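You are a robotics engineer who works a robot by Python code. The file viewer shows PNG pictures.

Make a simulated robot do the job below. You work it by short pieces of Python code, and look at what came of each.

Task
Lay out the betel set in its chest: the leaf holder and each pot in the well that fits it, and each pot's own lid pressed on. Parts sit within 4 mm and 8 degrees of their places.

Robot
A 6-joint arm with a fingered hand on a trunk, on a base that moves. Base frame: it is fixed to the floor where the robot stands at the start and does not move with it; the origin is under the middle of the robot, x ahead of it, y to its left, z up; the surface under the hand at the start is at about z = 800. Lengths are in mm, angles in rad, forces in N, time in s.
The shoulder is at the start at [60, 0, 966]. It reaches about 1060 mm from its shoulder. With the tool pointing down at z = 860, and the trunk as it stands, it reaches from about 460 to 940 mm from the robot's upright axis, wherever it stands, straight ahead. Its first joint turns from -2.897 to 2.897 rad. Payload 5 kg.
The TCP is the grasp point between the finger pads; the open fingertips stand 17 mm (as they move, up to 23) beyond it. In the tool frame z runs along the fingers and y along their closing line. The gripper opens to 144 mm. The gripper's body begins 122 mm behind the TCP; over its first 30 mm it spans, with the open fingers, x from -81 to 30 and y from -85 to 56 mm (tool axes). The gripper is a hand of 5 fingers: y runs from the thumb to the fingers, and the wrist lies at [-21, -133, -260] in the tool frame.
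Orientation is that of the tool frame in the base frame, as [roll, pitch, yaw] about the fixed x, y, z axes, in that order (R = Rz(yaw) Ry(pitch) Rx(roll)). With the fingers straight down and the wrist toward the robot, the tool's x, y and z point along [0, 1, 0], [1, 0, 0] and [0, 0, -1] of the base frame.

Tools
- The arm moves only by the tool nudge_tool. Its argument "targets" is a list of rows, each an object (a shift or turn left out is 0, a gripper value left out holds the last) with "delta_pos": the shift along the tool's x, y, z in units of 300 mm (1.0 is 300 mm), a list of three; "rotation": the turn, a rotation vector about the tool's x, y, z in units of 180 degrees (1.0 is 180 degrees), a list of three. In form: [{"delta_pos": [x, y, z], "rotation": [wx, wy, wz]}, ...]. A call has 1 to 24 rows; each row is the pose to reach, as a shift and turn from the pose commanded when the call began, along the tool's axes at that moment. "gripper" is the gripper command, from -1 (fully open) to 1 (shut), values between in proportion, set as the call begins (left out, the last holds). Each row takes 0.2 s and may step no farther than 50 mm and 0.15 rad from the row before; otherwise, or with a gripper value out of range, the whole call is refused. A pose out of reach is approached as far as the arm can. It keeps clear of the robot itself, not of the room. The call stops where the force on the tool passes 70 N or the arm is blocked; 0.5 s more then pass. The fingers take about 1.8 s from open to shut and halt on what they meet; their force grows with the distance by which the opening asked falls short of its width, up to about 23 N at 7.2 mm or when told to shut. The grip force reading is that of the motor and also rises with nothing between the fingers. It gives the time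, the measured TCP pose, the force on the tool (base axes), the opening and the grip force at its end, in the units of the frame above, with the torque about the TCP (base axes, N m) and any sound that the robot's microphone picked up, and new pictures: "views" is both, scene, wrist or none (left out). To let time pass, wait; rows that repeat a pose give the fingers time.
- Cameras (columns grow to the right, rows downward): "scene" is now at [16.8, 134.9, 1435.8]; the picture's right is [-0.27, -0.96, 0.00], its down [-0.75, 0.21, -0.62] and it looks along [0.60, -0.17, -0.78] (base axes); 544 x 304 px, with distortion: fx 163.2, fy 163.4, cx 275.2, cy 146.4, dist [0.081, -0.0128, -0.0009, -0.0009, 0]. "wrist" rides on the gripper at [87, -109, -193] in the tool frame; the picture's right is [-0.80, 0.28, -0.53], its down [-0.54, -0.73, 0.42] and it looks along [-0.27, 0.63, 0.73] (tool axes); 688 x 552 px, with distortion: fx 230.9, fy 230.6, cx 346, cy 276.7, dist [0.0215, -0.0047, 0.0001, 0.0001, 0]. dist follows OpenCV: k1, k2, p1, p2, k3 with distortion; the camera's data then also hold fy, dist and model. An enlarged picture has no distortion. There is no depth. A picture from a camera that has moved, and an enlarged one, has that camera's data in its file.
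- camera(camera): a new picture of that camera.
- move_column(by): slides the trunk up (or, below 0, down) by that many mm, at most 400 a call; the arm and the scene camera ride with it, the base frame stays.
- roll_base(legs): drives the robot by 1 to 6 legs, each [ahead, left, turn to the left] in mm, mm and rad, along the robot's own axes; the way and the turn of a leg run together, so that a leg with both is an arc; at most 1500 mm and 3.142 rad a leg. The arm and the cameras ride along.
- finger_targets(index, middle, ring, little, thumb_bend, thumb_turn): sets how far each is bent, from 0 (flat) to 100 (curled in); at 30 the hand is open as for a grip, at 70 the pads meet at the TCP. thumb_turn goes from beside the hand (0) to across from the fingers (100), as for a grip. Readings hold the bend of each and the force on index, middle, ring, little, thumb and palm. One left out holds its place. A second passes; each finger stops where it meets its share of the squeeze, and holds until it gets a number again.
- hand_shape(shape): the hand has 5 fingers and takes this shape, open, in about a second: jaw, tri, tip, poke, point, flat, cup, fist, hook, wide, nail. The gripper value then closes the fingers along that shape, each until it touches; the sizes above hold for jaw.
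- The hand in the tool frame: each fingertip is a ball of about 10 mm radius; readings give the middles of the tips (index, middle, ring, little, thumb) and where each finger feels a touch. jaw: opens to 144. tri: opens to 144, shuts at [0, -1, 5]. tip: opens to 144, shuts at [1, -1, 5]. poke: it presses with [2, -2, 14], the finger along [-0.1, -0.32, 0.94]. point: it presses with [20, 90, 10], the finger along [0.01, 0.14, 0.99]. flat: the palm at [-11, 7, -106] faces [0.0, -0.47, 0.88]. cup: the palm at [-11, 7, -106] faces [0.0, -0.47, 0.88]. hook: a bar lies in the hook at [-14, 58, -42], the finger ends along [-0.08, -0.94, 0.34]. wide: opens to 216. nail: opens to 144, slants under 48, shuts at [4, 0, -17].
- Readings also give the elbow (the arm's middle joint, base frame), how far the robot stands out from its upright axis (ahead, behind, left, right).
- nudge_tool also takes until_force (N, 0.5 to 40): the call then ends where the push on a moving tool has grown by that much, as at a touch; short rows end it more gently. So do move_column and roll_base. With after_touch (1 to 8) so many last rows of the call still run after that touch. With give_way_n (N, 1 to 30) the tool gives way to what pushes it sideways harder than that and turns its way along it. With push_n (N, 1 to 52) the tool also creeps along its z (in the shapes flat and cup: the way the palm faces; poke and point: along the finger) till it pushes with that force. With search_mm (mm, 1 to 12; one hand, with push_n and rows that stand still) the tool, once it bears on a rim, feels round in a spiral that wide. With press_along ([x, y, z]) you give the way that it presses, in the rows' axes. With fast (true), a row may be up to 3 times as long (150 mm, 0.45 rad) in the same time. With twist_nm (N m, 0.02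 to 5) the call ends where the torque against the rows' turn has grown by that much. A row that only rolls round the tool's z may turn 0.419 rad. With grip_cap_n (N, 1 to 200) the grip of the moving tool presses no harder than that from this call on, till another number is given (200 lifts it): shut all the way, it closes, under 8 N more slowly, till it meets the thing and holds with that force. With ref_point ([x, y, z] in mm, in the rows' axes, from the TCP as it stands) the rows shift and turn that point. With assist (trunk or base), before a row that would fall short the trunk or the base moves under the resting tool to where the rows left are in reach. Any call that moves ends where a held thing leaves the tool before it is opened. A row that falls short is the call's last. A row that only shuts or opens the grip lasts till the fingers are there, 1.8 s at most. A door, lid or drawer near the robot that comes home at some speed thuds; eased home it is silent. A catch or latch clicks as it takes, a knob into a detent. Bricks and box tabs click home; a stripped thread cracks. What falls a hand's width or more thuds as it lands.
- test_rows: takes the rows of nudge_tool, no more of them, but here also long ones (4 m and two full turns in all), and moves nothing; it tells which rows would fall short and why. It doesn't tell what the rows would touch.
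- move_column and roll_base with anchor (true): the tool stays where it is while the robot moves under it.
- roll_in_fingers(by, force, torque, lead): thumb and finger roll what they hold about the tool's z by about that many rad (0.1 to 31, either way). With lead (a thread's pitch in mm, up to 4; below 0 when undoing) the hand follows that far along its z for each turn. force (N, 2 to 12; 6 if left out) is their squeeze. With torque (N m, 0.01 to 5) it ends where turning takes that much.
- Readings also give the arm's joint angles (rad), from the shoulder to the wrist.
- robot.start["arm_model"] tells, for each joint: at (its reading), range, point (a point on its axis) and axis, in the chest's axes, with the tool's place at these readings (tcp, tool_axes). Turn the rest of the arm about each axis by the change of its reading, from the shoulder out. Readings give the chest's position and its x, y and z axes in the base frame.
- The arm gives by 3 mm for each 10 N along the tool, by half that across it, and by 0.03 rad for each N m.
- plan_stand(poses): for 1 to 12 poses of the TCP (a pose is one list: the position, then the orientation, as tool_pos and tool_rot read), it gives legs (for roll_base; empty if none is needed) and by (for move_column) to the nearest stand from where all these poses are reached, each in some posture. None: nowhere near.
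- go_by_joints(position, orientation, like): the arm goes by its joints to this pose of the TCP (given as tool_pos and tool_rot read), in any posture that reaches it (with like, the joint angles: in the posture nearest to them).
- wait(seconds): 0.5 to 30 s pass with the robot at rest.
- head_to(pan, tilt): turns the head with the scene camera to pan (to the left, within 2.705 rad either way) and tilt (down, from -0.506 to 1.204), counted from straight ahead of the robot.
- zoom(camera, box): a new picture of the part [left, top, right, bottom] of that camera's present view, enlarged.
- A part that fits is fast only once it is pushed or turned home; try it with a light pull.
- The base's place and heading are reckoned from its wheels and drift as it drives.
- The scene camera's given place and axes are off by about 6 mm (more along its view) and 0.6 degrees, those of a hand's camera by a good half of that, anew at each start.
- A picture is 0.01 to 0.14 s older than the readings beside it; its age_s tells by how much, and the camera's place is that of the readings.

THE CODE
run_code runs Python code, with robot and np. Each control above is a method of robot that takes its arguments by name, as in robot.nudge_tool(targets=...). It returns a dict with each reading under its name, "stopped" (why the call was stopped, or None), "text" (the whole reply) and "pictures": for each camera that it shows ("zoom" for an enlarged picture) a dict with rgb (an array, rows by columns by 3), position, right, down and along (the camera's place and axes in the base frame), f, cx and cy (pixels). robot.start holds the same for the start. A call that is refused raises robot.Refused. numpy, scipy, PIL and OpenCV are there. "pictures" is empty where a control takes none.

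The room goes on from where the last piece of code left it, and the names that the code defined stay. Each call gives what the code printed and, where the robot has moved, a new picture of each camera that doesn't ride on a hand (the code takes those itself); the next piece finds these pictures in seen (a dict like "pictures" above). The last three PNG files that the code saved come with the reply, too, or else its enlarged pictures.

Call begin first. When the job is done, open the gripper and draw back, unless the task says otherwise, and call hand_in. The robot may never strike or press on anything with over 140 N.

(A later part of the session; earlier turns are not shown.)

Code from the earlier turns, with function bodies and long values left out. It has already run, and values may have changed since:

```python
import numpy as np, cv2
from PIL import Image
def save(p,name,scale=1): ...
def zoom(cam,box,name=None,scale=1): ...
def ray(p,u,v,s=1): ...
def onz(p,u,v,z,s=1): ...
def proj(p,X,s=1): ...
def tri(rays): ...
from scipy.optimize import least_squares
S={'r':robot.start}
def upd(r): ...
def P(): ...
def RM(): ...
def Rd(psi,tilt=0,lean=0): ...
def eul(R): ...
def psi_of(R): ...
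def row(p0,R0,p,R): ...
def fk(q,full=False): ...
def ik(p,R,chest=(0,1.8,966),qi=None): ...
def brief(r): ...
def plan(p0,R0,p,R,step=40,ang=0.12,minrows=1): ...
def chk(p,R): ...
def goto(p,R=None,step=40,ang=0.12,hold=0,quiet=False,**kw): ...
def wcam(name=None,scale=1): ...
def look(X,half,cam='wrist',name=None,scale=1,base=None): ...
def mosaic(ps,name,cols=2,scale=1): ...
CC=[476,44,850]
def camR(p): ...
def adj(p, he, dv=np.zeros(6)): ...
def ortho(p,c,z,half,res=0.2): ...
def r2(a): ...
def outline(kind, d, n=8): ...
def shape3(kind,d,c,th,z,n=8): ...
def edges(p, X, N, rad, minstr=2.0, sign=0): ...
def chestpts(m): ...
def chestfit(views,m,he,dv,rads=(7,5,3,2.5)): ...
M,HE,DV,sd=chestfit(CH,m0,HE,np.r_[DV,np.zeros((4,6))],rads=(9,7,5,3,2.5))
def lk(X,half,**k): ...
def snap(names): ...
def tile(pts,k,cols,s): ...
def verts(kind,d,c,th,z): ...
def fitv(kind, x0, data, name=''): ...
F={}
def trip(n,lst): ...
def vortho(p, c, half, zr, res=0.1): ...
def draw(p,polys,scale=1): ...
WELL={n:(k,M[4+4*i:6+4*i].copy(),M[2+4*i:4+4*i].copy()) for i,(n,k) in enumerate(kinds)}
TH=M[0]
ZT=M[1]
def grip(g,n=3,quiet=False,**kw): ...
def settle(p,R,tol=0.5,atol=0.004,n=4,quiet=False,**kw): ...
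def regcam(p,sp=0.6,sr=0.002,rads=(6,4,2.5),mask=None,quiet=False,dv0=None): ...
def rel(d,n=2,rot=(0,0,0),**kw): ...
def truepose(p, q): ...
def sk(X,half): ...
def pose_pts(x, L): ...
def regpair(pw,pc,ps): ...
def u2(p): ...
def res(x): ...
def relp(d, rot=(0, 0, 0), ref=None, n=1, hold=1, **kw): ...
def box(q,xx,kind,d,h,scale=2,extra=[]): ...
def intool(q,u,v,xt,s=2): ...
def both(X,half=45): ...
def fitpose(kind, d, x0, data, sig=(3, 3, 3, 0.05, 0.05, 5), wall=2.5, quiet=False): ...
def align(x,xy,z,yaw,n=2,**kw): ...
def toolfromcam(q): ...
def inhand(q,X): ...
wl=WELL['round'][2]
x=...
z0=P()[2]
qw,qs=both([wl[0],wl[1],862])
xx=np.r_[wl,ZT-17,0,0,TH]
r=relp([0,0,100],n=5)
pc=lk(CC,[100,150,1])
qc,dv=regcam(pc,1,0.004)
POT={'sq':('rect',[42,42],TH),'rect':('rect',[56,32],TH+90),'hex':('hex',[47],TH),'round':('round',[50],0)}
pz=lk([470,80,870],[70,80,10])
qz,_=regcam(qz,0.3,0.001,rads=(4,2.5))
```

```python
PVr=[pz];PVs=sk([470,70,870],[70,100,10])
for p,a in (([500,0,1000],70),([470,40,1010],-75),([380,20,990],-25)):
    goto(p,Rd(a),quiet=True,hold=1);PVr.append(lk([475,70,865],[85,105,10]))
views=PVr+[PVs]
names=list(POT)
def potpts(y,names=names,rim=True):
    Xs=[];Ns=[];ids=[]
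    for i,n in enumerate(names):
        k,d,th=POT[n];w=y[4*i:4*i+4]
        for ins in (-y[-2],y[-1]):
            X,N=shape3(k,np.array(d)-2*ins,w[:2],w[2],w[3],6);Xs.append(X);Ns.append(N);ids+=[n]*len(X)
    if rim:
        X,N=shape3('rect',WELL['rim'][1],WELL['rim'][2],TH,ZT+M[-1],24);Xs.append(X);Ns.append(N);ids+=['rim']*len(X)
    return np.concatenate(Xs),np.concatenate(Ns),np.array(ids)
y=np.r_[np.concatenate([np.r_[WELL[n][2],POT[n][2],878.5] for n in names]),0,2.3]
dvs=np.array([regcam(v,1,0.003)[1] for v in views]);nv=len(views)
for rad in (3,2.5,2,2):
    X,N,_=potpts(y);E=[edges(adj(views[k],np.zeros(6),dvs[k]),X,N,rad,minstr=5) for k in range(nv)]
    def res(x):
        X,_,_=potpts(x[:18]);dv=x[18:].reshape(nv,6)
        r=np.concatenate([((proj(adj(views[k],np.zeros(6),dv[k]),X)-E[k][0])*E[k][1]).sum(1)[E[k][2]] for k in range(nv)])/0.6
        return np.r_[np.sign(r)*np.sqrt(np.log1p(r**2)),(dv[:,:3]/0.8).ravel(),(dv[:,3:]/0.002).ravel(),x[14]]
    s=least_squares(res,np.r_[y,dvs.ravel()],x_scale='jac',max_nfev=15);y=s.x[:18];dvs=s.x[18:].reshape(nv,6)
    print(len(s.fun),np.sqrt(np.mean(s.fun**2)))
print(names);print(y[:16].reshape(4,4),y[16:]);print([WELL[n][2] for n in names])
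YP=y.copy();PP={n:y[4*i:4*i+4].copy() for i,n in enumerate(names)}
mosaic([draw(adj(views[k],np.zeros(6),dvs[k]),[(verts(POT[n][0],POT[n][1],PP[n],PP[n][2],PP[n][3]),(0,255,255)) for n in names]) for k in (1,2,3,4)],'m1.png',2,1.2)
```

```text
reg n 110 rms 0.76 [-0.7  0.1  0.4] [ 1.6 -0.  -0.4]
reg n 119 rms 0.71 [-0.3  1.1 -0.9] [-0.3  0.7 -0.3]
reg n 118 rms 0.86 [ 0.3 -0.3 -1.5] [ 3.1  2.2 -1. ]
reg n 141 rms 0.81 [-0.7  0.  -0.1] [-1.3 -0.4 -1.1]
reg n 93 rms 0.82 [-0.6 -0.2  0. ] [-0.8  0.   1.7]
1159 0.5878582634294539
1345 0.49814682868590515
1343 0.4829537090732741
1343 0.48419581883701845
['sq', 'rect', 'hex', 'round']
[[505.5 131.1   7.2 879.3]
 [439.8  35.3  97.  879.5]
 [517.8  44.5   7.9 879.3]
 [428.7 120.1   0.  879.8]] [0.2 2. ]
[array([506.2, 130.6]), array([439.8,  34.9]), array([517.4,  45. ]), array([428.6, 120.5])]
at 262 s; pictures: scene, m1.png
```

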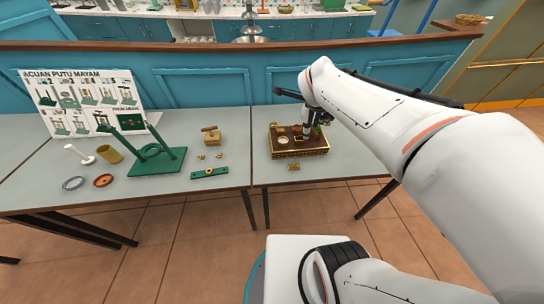

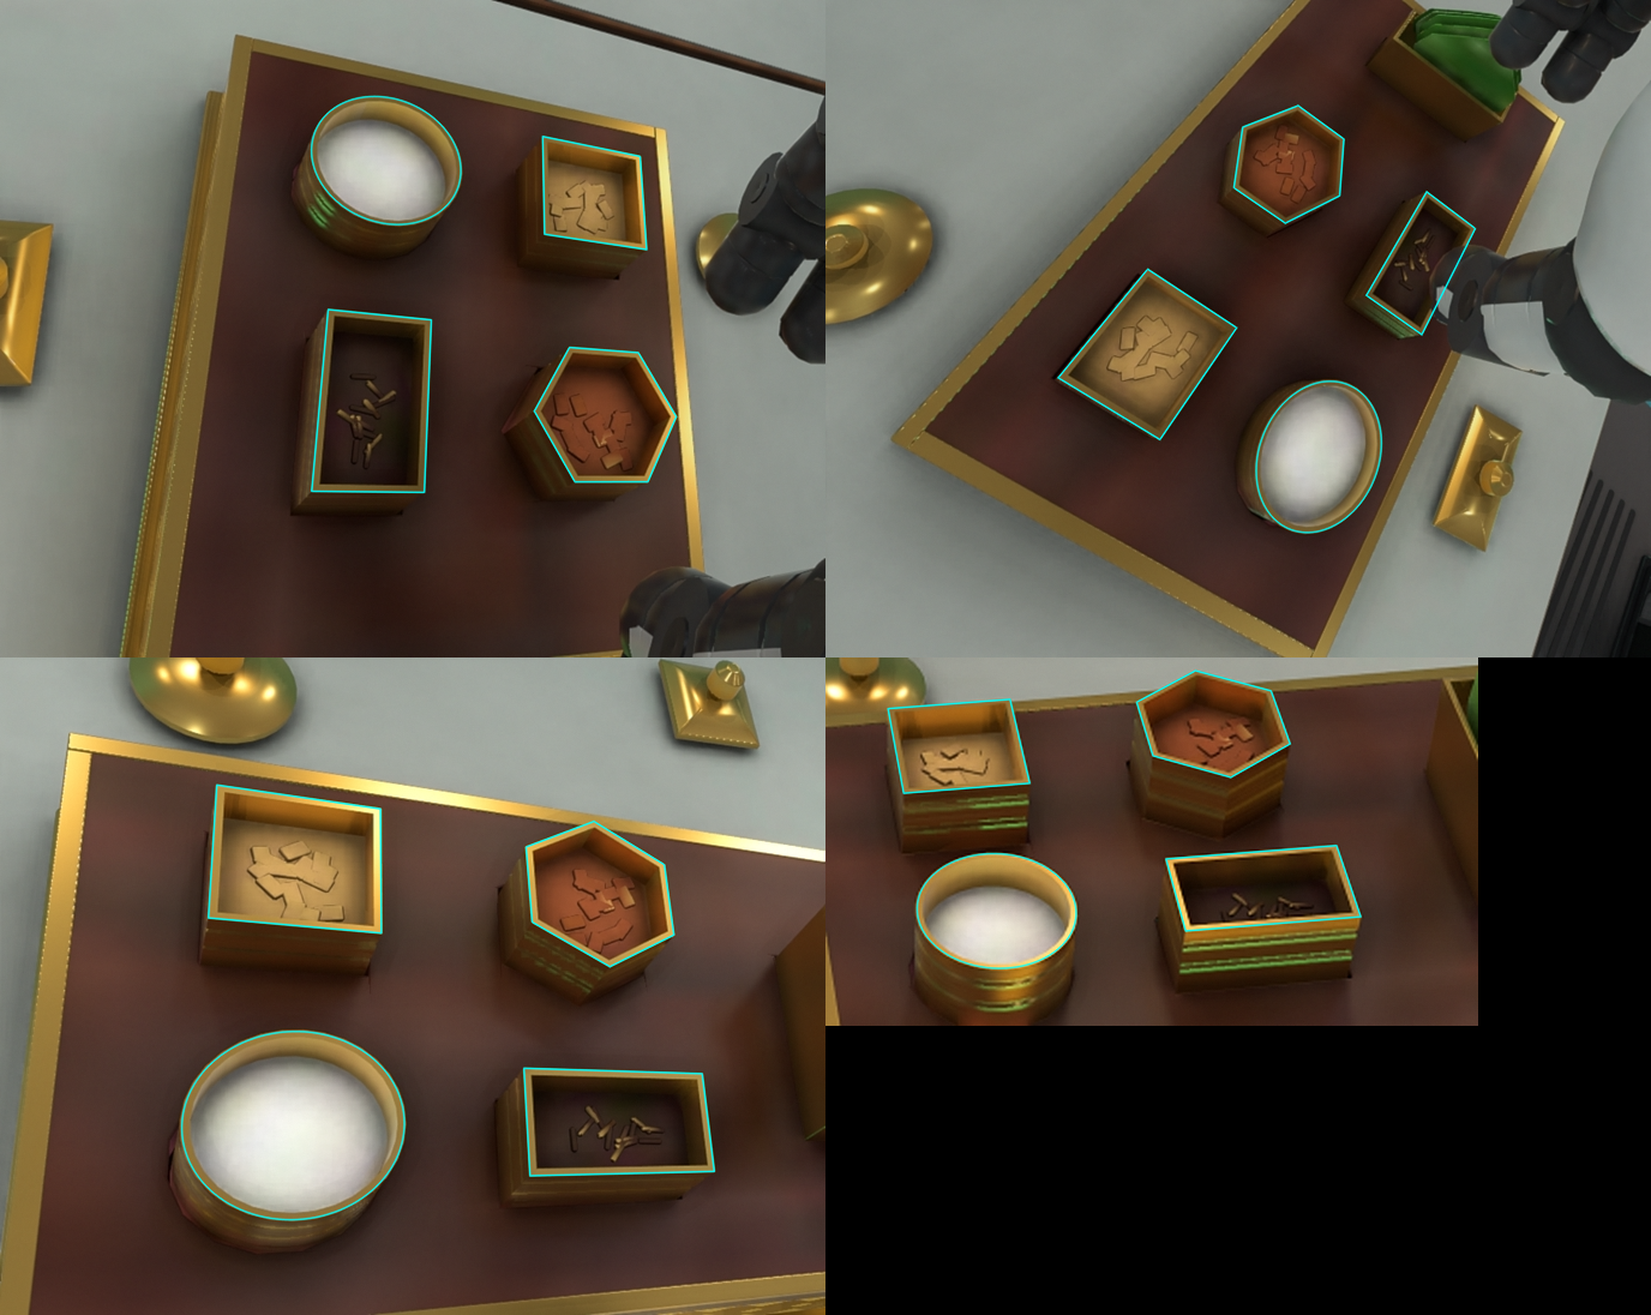

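```python
LIDDED=set()
def chestpts(m):
    X,N,ids=potpts(YP);k=np.array([i not in LIDDED for i in ids]);return X[k],N[k]
goto([560,40,1010],Rd(20),quiet=True)
upd(robot.hand_shape(shape='tip'));grip(0.5,6)
c=F['Lsq'];Rk=Rd(45)
print(chk([c[0],c[1],880],Rk))
goto([c[0],c[1],960],Rk,quiet=True)
goto([c[0],c[1],870],Rk,step=20,hold=1)
def lidbox(q,xx,kind,d,scale=2,extra=[]):
    # xx at the flange's underside
    pl=[(pose_pts(xx,verts(kind,d,[0,0],0,2.2)),(0,255,255)),(pose_pts(xx,verts('round',[15],[0,0],0,24)),(0,255,0)),(pose_pts(xx,verts('round',[5.5],[0,0],0,28)),(255,0,0))]
    return draw(q,pl+extra,scale)
p=lk([c[0],c[1],820],30)
Image.fromarray(lidbox(p,np.r_[c[:2],806,0,0,c[2]],'rect',[43,43])).save('m1.png')
print(inhand(p,np.r_[c[:2],826]))
```

```text
g 0.5 open 34.0 gf 0.1 ff [0.0, 0.0, 0.1, 0.0, 0.1, 0.0] tips [[0.3, 27.5, 6.2], [-13.2, -4.7, -67.8], [-34.3, -10.5, -78.5], [-50.9, -11.6, -87.9], [0.2, -28.6, 5.4]] F [-0.4, 0.7, 1.6] None
every row is in reach
fingertips at the last pose, as now bent (base frame): [[703.0, -11.0, 875.0], [689.0, -43.0, 948.0], [701.0, -62.0, 959.0], [711.0, -75.0, 969.0], [663.0, -51.0, 876.0]]
t 272.1 pos [684.4, -27.6, 871.7] psi 44.7 z [0.005, 0.001, -1.0] F [0.2, 0.1, 0.2] T [0.0, -0.01, -0.03] open 33.7 gf 0.1 ff [0.0, 0.1, 0.0, 0.0, 0.1, 0.1] stop None {}
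[-0.5 -0.1 45. ]
at 272 s; pictures: scene, m1.png
```

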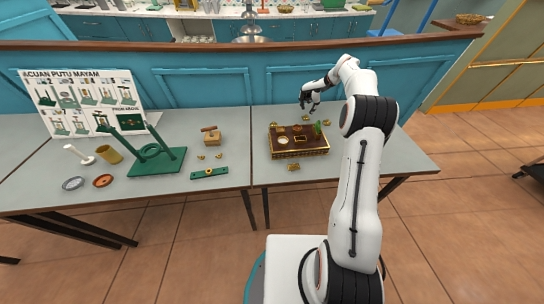

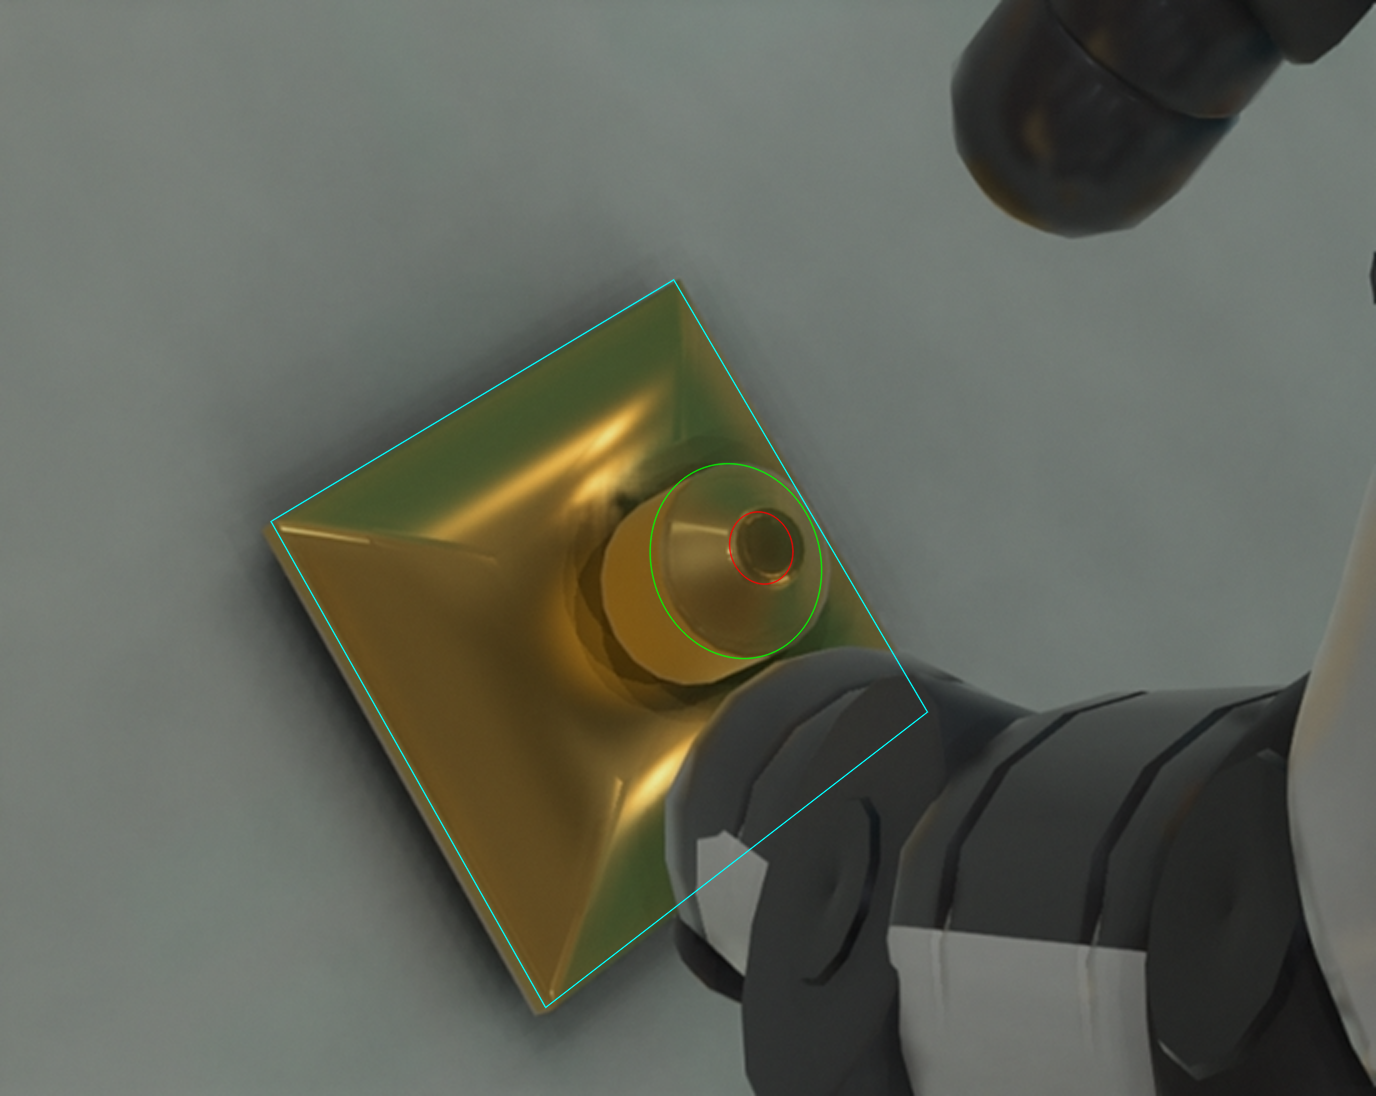

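```python
r=goto(np.r_[c[:2],831.5]+Rk@[-0.3,0.5,0],Rk,step=8,until_force=3)
p=lk([c[0],c[1],820],30)
Image.fromarray(lidbox(p,np.r_[c[:2],806.3,0,0,c[2]],'rect',[43,43])).save('m1.png')
print(inhand(p,np.r_[c[:2],826]),r['fingertips'])
```

```text
t 274.1 pos [683.8, -29.8, 829.1] psi 45.2 z [0.002, -0.001, -1.0] F [-1.2, 0.3, -0.4] T [0.01, 0.01, 0.01] open 33.7 gf 0.1 ff [0.0, 0.0, 0.0, 0.0, 0.1, 0.0] stop None {}
[0.3 1.2 3.5] [[0.3, 27.5, 6.2], [-13.2, -4.7, -67.8], [-34.3, -10.5, -78.5], [-50.9, -11.6, -87.9], [0.2, -28.6, 5.4]]
at 274 s; pictures: scene, m1.png
```

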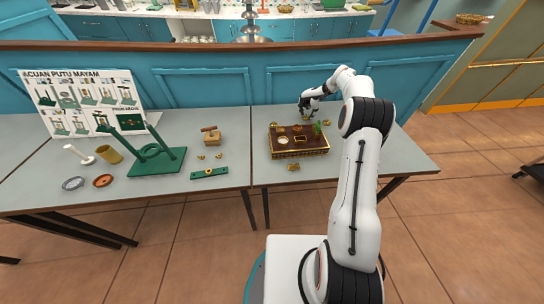

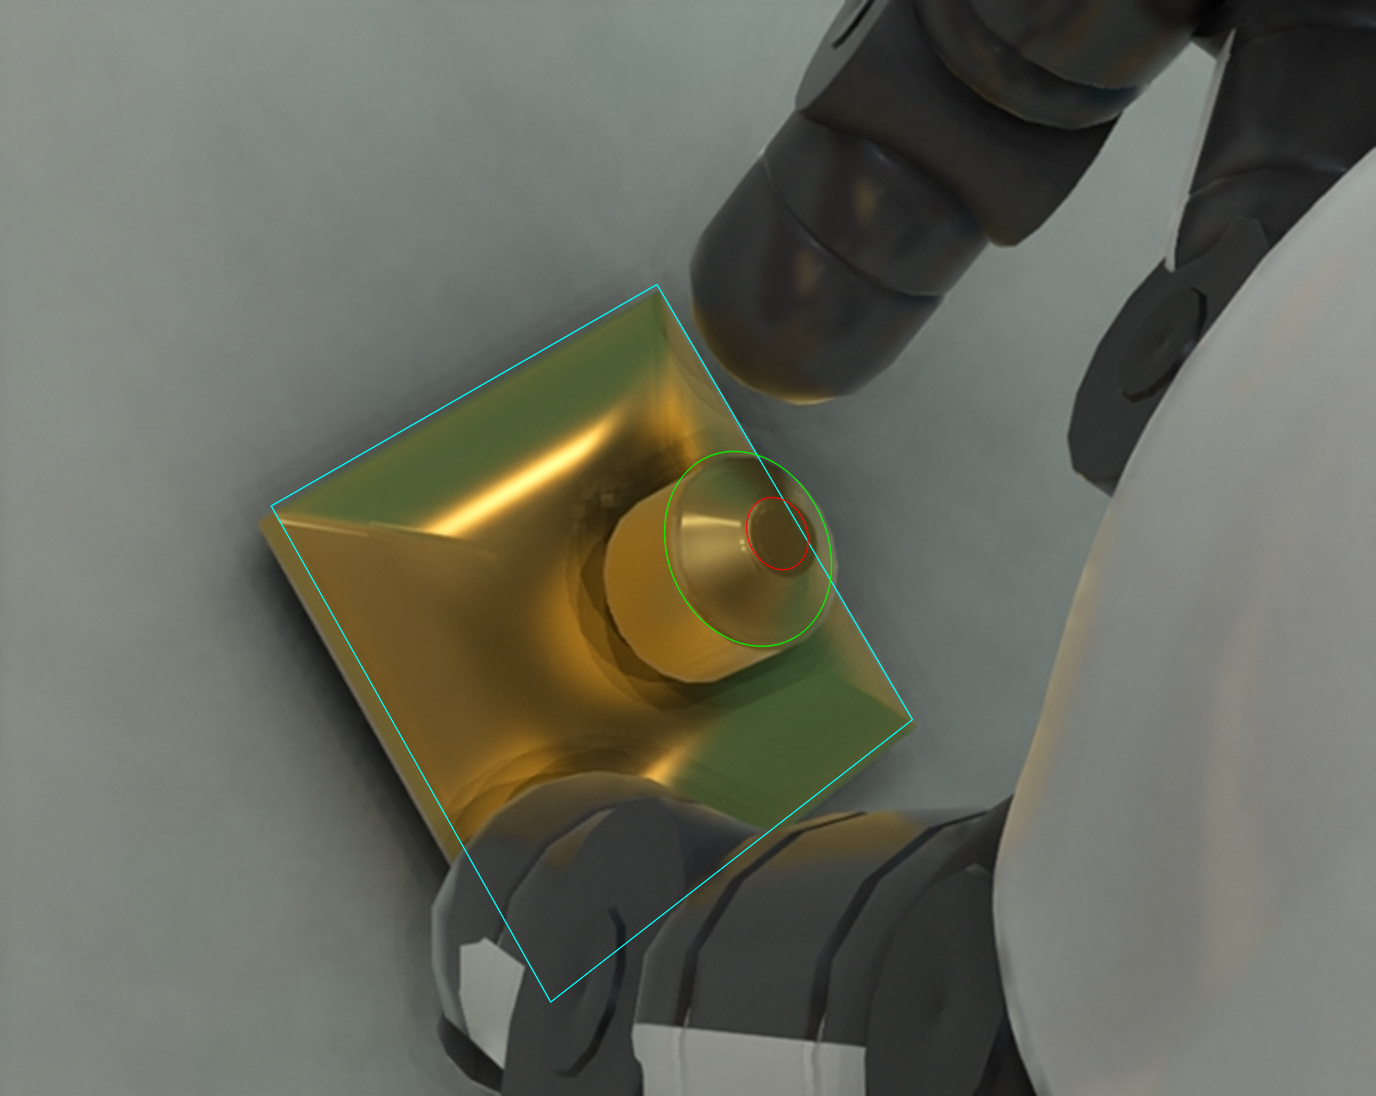

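```python
relp(RM()@[0,0.8,-1.3])
r=grip(1,6,grip_cap_n=12);print(r['touch'])
p=lk([c[0],c[1],820],30)
r=relp([0,0,20],n=2);brief(r);print(r['touch'])
p2=lk([c[0],c[1],840],30)
mosaic([lidbox(p,np.r_[c[:2],806.3,0,0,c[2]],'rect',[43,43],1),lidbox(p2,np.r_[c[:2],826.3,0,0,c[2]],'rect',[43,43],1)],'m1.png',2,1.3)
save(sk([c[0],c[1],840],35),'m2.png',2)
```

```text
g 1 open 6.7 gf 12.2 ff [12.7, 0.0, 0.0, 0.0, 12.6, 0.0] tips [[1.8, 12.2, 6.5], [-12.4, -4.0, -83.2], [-34.6, -6.8, -92.1], [-52.2, -7.8, -99.7], [-0.9, -16.9, 4.7]] F [0.2, -0.2, -0.8] None
[[1.0, 6.1, 6.6], None, None, None, [-0.6, -8.7, 5.0]]
t 278.0 pos [684.9, -27.5, 852.2] psi 45.2 z [-0.006, 0.001, -1.0] F [-0.3, 0.9, -0.6] T [0.0, -0.04, 0.0] open 6.8 gf 12.0 ff [12.7, 0.0, 0.0, 0.0, 12.7, 0.0] stop None {}
[[1.2, 6.3, 5.4], None, None, None, [-1.2, -9.9, 5.8]]
at 278 s; pictures: scene, m1.png, m2.png
```

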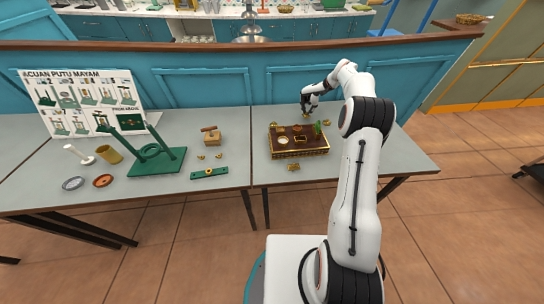

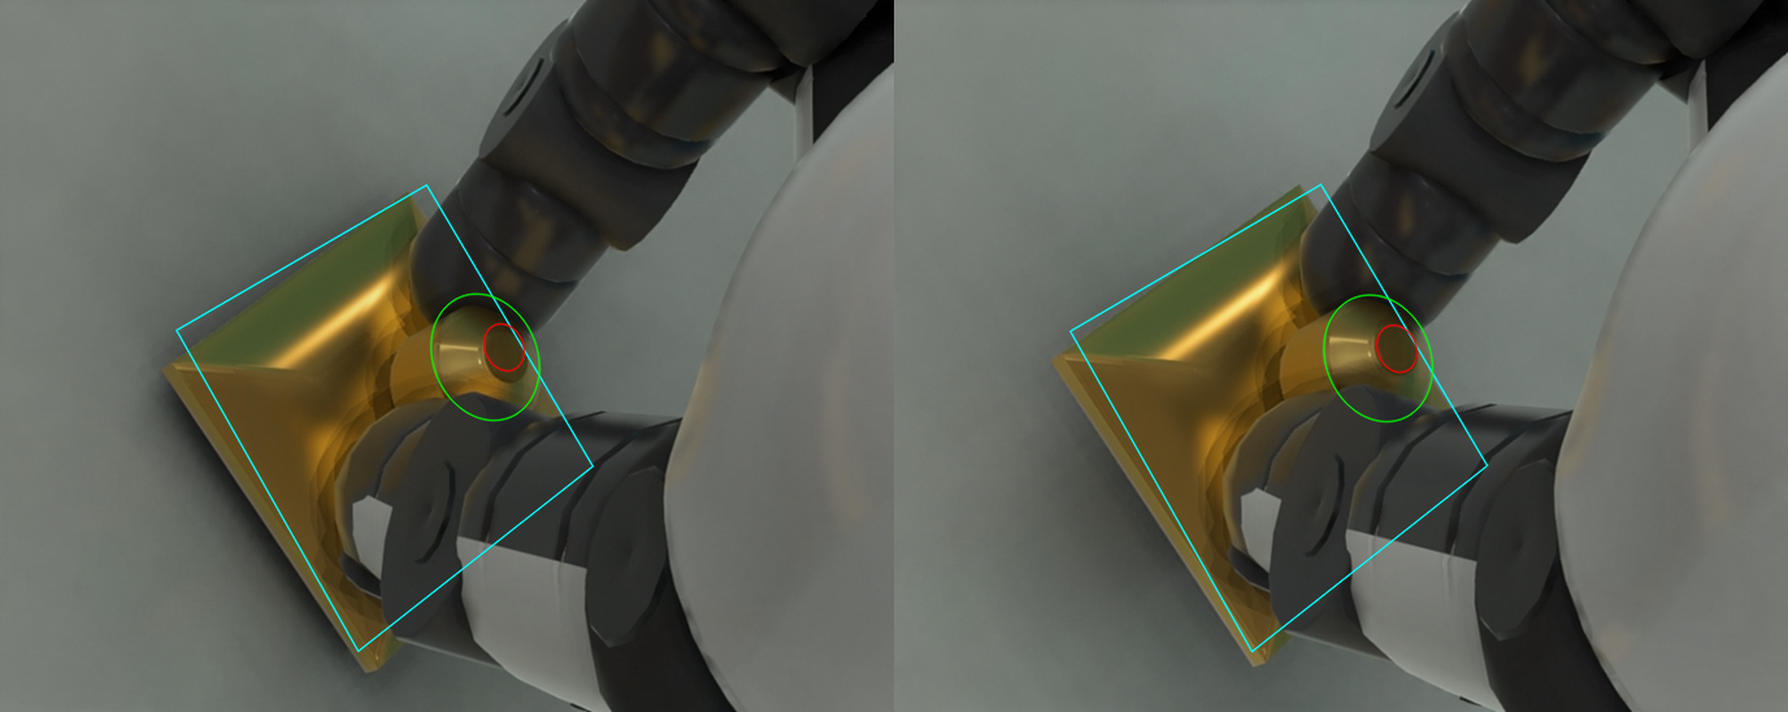

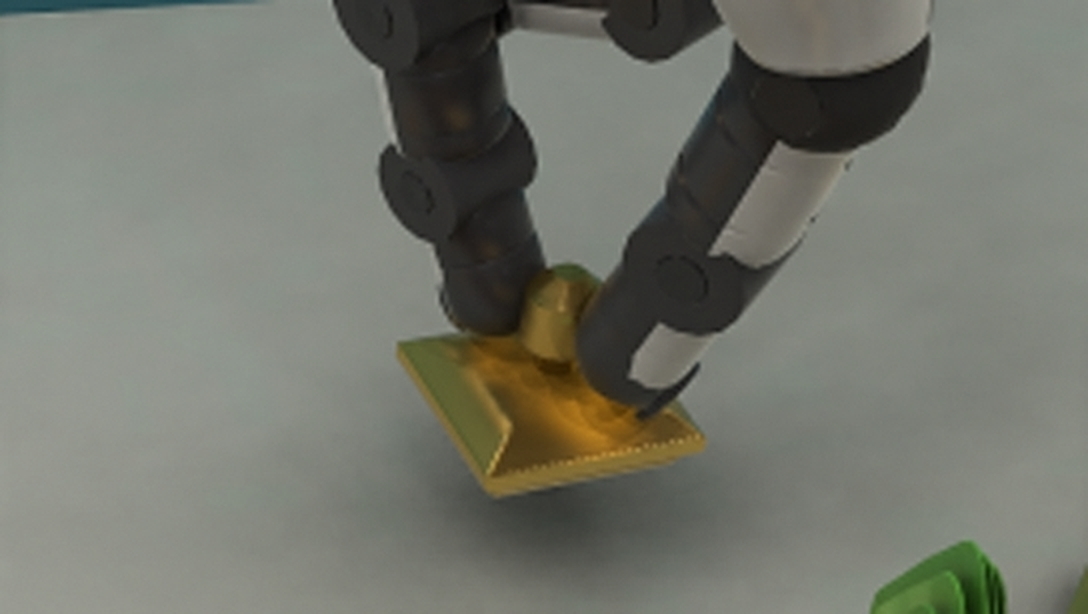

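```python
goto([684,-28,950],Rk,step=20,quiet=True)
n='sq';pp=PP[n];Rp=Rd(45+pp[2]-c[2]-4)
t=np.r_[pp[:2],950]+Rp@[0,1.5,0]
goto(t,Rp,step=25,ang=0.09,quiet=True)
t[2]=918;goto(t,Rp,step=10,until_force=3)
def both(X,half=36):
    pw=lk(X,half); pc=lk([478,60,865],[95,130,10]); ps=sk(X,half); psc=sk([478,60,865],[95,130,10])
    qc,dv=regcam(pc,1,0.004);qw=adj(pw,np.zeros(6),dv)
    qsc,dv2=regcam(psc,1,0.003,rads=(4,2.5,2));qs=adj(ps,np.zeros(6),dv2)
    return qw,qs
qw,qs=both([pp[0],pp[1],892])
xx=np.r_[pp[:2],893,0,0,pp[2]]
def rimline(n): return [(verts(POT[n][0],POT[n][1],PP[n],PP[n][2],PP[n][3]),(255,0,255))]
Image.fromarray(lidbox(qw,xx,'rect',[43,43],extra=rimline(n))).save('m1.png');Image.fromarray(lidbox(qs,xx,'rect',[43,43],extra=rimline(n))).save('m2.png')
```

```text
t 283.5 pos [507.8, 130.9, 918.3] psi 36.2 z [0.003, -0.003, -1.0] F [-0.7, 0.1, -0.6] T [0.0, 0.0, -0.01] open 5.2 gf 11.8 ff [12.4, 0.1, 0.1, 0.0, 12.6, 0.0] stop None {}
reg n 247 rms 0.50 [-0.2  1.  -1.4] [-1.  -0.2  0.2]
reg n 264 rms 0.41 [-0.5  0.3  0.1] [-0.9 -0.2  0.4]
at 283 s; pictures: scene, m1.png, m2.png
```

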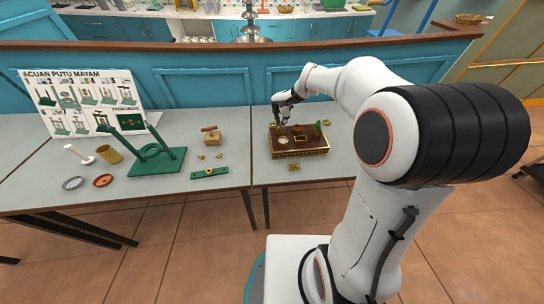

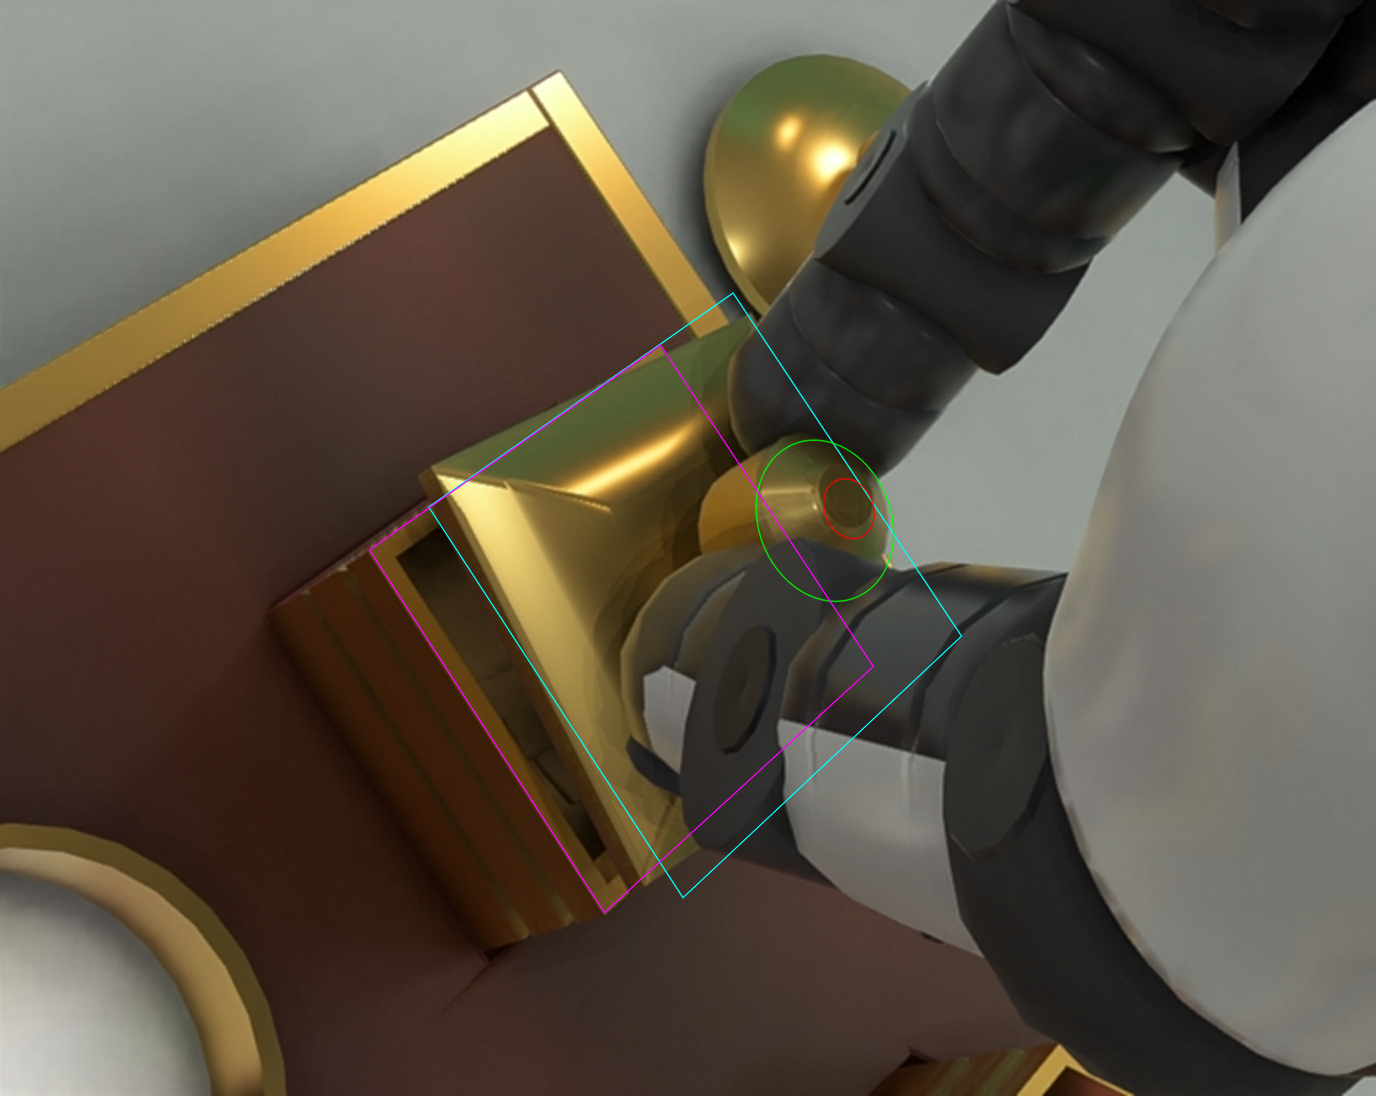

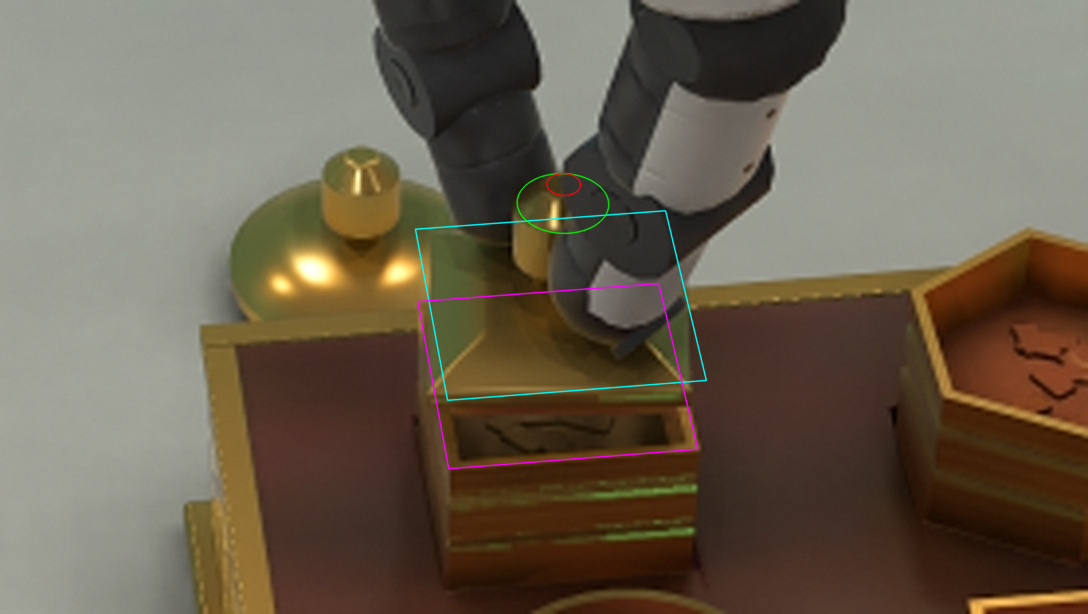

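```python
def fitlid(kind,d,x0,data,knob=[],sig=(4,4,3,.1,.1,10)):
    x0=np.array(x0,float);d=np.array(d,float)
    def res(x):
        r=[]
        for q,l in data:
            for z,ty,uv in l:
                w=u2(uv)
                if ty=='k': r+=list((proj(q,pose_pts(x,np.array([[0,0,z]])))[0]-w)/0.7);continue
                U=proj(q,pose_pts(x,verts(kind,d,[0,0],0,z)))
                if ty=='v': e=U-w;r+=list(e[np.argmin((e**2).sum(1))]/0.7)
                else:
                    A=U;B=np.roll(U,-1,0);t=np.clip(((w-A)*(B-A)).sum(1)/((B-A)**2).sum(1),0,1)
                    j=np.argmin(((A+t[:,None]*(B-A)-w)**2).sum(1));e=(B[j]-A[j])/np.linalg.norm(B[j]-A[j])
                    r.append((e[0]*(w-A[j])[1]-e[1]*(w-A[j])[0])/0.7)
        return np.r_[r,(x-x0)/np.array(sig)]
    s=least_squares(res,x0,x_scale=[1,1,1,.02,.02,1]);x=s.x
    sd=np.sqrt(np.diag(np.linalg.inv(s.jac.T@s.jac)))
    print('pose',x[:3],'tilt',np.degrees(x[3:5]),'yaw %.1f'%x[5],'sd',np.round(sd[:3],2).tolist(),np.degrees(sd[3:5]),round(sd[5],2),'res',s.fun[:-6])
    return x
x=fitlid('rect',[43,43],xx,[(qw,[(2.2,'v',(433,466)),(2.2,'v',(751,312)),(0,'v',(419,477)),(0,'v',(643,886)),(28.5,'k',(848,503))]),(qs,[(2.2,'v',(420,229)),(2.2,'v',(428,394)),(2.2,'v',(692,392)),(0,'v',(428,403))])])
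print(S['r']['touch'],S['r']['fingertips'])
a=lk([pp[0],pp[1],892],36)
r=upd(robot.wait(seconds=3));print(r['touch'],r['fingertips'])
b=lk([pp[0],pp[1],892],36)
mosaic([lidbox(qw,x,'rect',[43,43],1),cv2.absdiff(a['rgb'],b['rgb'])*3],'m1.png',2,1.3)
```

```text
pose [506.1 131.4 891.1] tilt [-0.6  2. ] yaw 0.8 sd [0.21, 0.07, 0.3] [0.3 0.3] 0.18 res [ 0.3  2.9 -1.3 -4.2  3.2 -0.2 -3.8  1.3  0.7 -2.9  4.3  0.3  0.9 -0.1 -1.2 -0.1  0.9  0.8]
[[1.1, 6.0, 6.7], None, None, None, [1.0, -10.0, 5.2]] [[0.9, 12.9, 7.1], [-12.0, -2.0, -83.6], [-34.9, -5.5, -93.8], [-52.2, -7.8, -99.7], [0.5, -17.0, 4.1]]
[[1.2, 5.5, 5.7], None, None, None, [-0.9, -9.4, 5.0]] [[2.5, 12.0, 5.6], [-12.0, -2.0, -83.6], [-34.9, -5.5, -93.8], [-52.2, -7.8, -99.7], [-0.8, -18.1, 5.4]]
at 286 s; pictures: scene, m1.png
```

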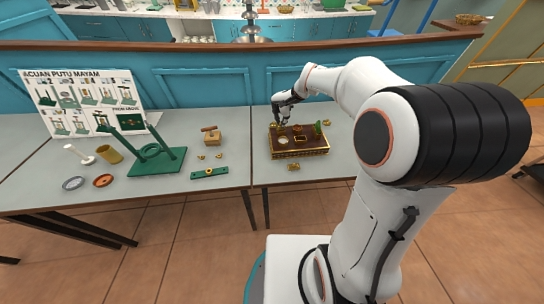

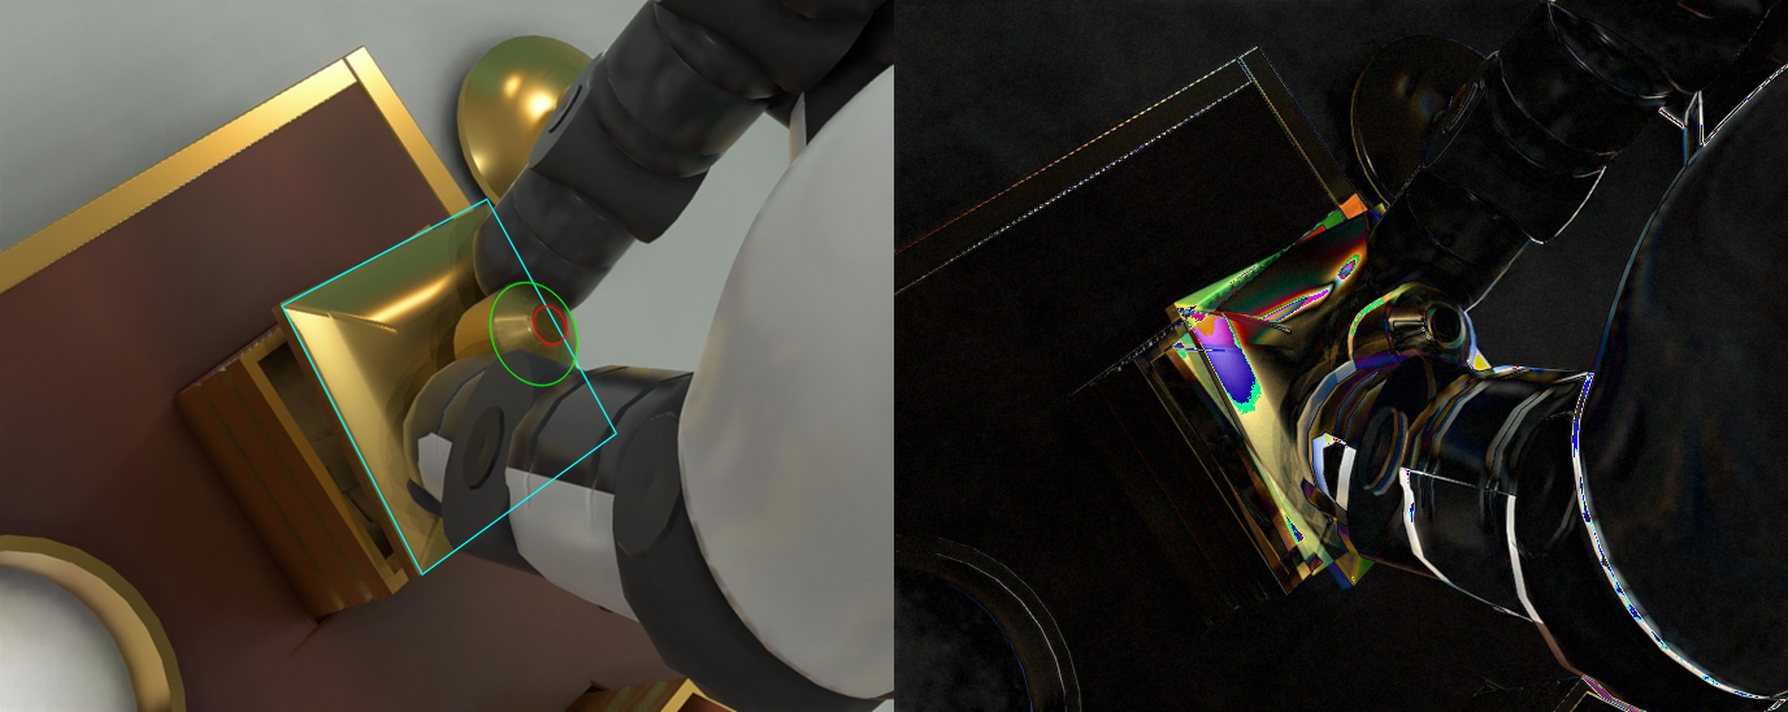

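```python
ims=[lidbox(b,x,'rect',[43,43],1)[100:500,150:550]]
for i in range(5):
    r=upd(robot.wait(seconds=1));print(r['clock'],r['opening'],r['grip_force'],r['touch'][0],r['touch'][4],r['fingertips'][0],r['fingertips'][4],r['bend'])
    b=lk([pp[0],pp[1],892],36);ims.append(lidbox(b,x,'rect',[43,43],1)[100:500,150:550])
mosaic(ims,'m1.png',3,1.3)
```

```text
287.5 5.2 12.0 [0.9, 4.5, 6.4] [0.4, -9.0, 5.2] [2.5, 12.0, 5.6] [0.5, -17.7, 5.3] [67.0, 100.0, 100.0, 100.0, 68.0, 100.0]
288.5 5.2 11.8 [0.9, 5.0, 5.8] [0.3, -9.7, 5.7] [2.5, 12.0, 5.6] [1.5, -18.3, 5.2] [67.0, 100.0, 100.0, 100.0, 68.0, 100.0]
289.5 5.2 12.0 [0.3, 5.8, 5.9] [0.6, -10.3, 5.4] [2.5, 12.0, 5.6] [0.9, -17.3, 5.5] [67.0, 100.0, 100.0, 100.0, 68.0, 100.0]
290.5 5.2 11.9 [0.2, 4.4, 6.2] [1.5, -9.8, 4.5] [2.5, 12.0, 5.6] [0.9, -17.3, 5.5] [67.0, 100.0, 100.0, 100.0, 68.0, 100.0]
291.5 5.2 11.6 [1.4, 4.8, 5.9] [0.9, -9.6, 5.3] [2.5, 12.0, 5.6] [0.9, -17.3, 5.5] [67.0, 100.0, 100.0, 100.0, 68.0, 100.0]
at 291 s; pictures: scene, m1.png
```

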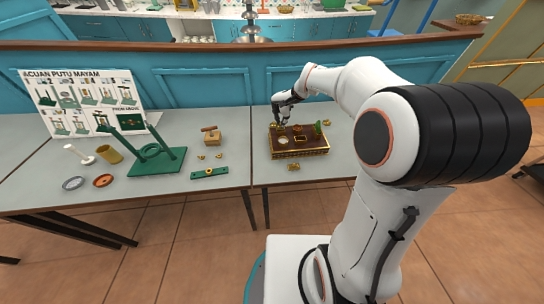

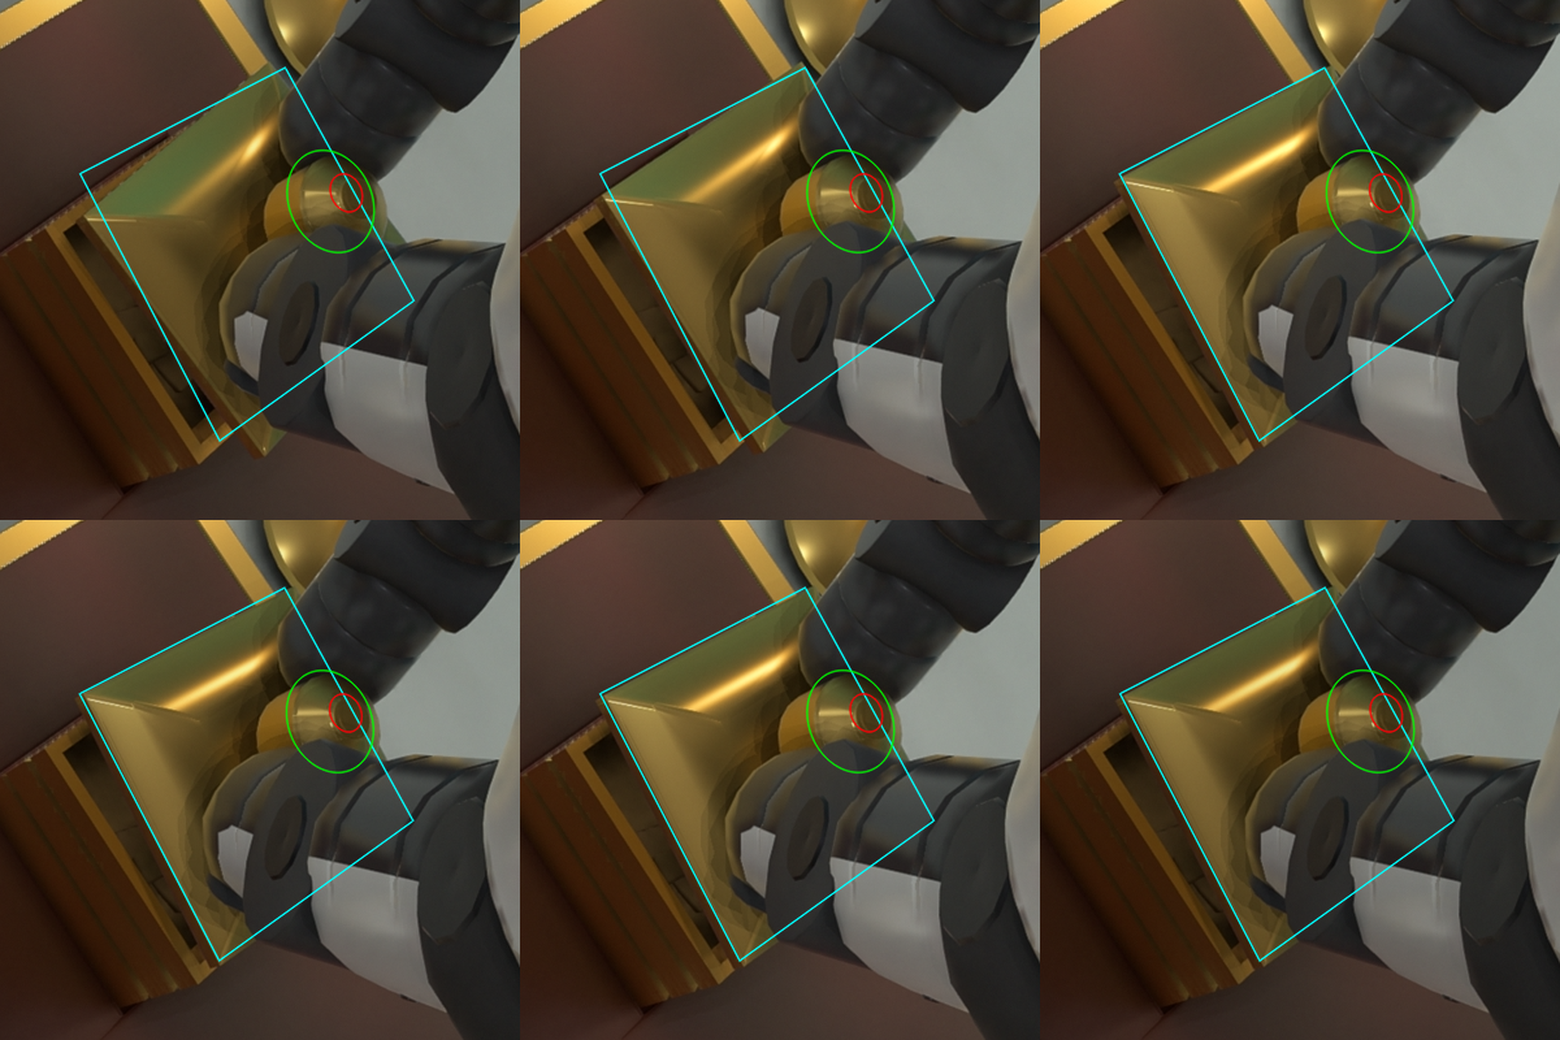

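```python
def occl(q,X,tips,tp,tR):
    # rough mask: is the ray to X near the thumb or index (capsules in the tool frame)
    caps=[(np.array(tips[4]),np.array(tips[4])+[0,-28,-42],14),(np.array(tips[4])+[0,-28,-42],np.array([0,-60,-110]),26),(np.array(tips[0]),np.array(tips[0])+[3,38,-50],13)]
    o=tR.T@(q['position']-tp);Xt=(X-tp)@tR;bad=np.zeros(len(X),bool)
    ts=np.linspace(0,1,120)[None,:,None];d=(o-Xt);d=d/np.linalg.norm(d,axis=1)[:,None]*150
    Y=Xt[:,None]+ts*d[:,None]
    for a,b,rad in caps:
        u=np.clip(((Y-a)@(b-a))/((b-a)@(b-a)),0,1);bad|=(np.linalg.norm(Y-(a+u[...,None]*(b-a)),axis=2)<rad).any(1)
    return bad
def autolid(kind,d,x0,views,rads=(12,7,4,3),sig=(3,3,1.5,.04,.04,10),quiet=False):
    # silhouette of the flange: underside edge on the near side, top edge on the far side
    x=np.array(x0,float);xp=x.copy();L2,N2=outline(kind,d,12);tips=S['r']['fingertips'];tp,tR=P(),RM()
    for rad in rads:
        E=[]
        for q in views:
            Nw=np.c_[N2@r2(x[5]).T,np.zeros(len(N2))];X=pose_pts(x,np.c_[L2,np.zeros(len(L2))])
            v=q['position']-X;v/=np.linalg.norm(v,axis=1)[:,None];face=(v*Nw).sum(1)
            L=np.c_[L2,np.where(face>0,0,2.2)];X=pose_pts(x,L)
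            uv,nn,ok=edges(q,X,Nw,rad*(q['f']/np.linalg.norm(q['position']-x[:3]))/4+1,minstr=4)
            ok&=~occl(q,X,tips,tp,tR)
            # hidden by the knob or dome
            k0=pose_pts(x,np.array([[0,0,z] for z in (12,16,20,24,27)]));dd=np.min([np.linalg.norm(np.cross(k-X,v),axis=1) for k in k0],0)
            ok&=(dd>9)
            E.append((q,L,uv,nn,ok))
        def res(x):
            r=np.concatenate([((proj(q,pose_pts(x,L))-uv)*nn).sum(1)[ok] for q,L,uv,nn,ok in E])/0.8
            return np.r_[np.sign(r)*np.sqrt(np.log1p(r**2)),(x-xp)/np.array(sig)]
        s=least_squares(res,x,x_scale=[1,1,1,.02,.02,1]);x=s.x
    sd=np.sqrt(np.diag(np.linalg.inv(s.jac.T@s.jac)))
    if not quiet: print('auto',x[:3],'tilt',np.degrees(x[3:5]),'yaw %.1f'%x[5],'n',[int(e[4].sum()) for e in E],'rms %.2f'%np.sqrt(np.mean(s.fun**2)),'sd',sd[:3],np.degrees(sd[3:5]))
    return x
for i in range(4):
    r=upd(robot.wait(seconds=1.5))
    qw,qs=both([pp[0],pp[1],892]);x=autolid('rect',[43,43],x,[qw,qs])
mosaic([lidbox(q,x,'rect',[43,43],1) for q in (qw,qs)],'m1.png',2,1.4)
```

```text
reg n 245 rms 0.52 [-0.4  0.9 -1.3] [-0.4 -0.8  0.1]
reg n 264 rms 0.38 [-0.5  0.1  0.3] [-0.6 -0.   0.3]
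auto [505.7 131.2 893.2] tilt [-2.2  5.8] yaw 5.6 n [22, 18] rms 0.81 sd [0.2 0.1 0.3] [0.7 0.6]
reg n 243 rms 0.51 [-0.3  0.9 -1.3] [-0.3 -0.4  0.1]
reg n 265 rms 0.40 [-0.6  0.2  0.2] [-0.9 -0.1  0.4]
auto [505.6 131.  893.2] tilt [-0.9  6.3] yaw 6.8 n [22, 21] rms 0.79 sd [0.2 0.1 0.3] [0.6 0.5]
reg n 244 rms 0.51 [-0.4  0.8 -1.3] [ 0.  -0.7  0.3]
reg n 264 rms 0.40 [-0.5  0.2  0.2] [-0.8 -0.   0.5]
auto [505.7 131.  893.2] tilt [-0.8  6.3] yaw 6.9 n [22, 25] rms 0.85 sd [0.2 0.1 0.3] [0.6 0.6]
reg n 254 rms 0.53 [-0.4  0.9 -1.2] [ 0.  -0.7  0.1]
reg n 264 rms 0.41 [-0.5  0.3  0.1] [-0.9 -0.1  0.3]
auto [506.  131.1 893.5] tilt [-0.8  3.1] yaw 4.0 n [23, 26] rms 0.57 sd [0.2 0.1 0.6] [0.6 1.6]
at 297 s; pictures: scene, m1.png
```

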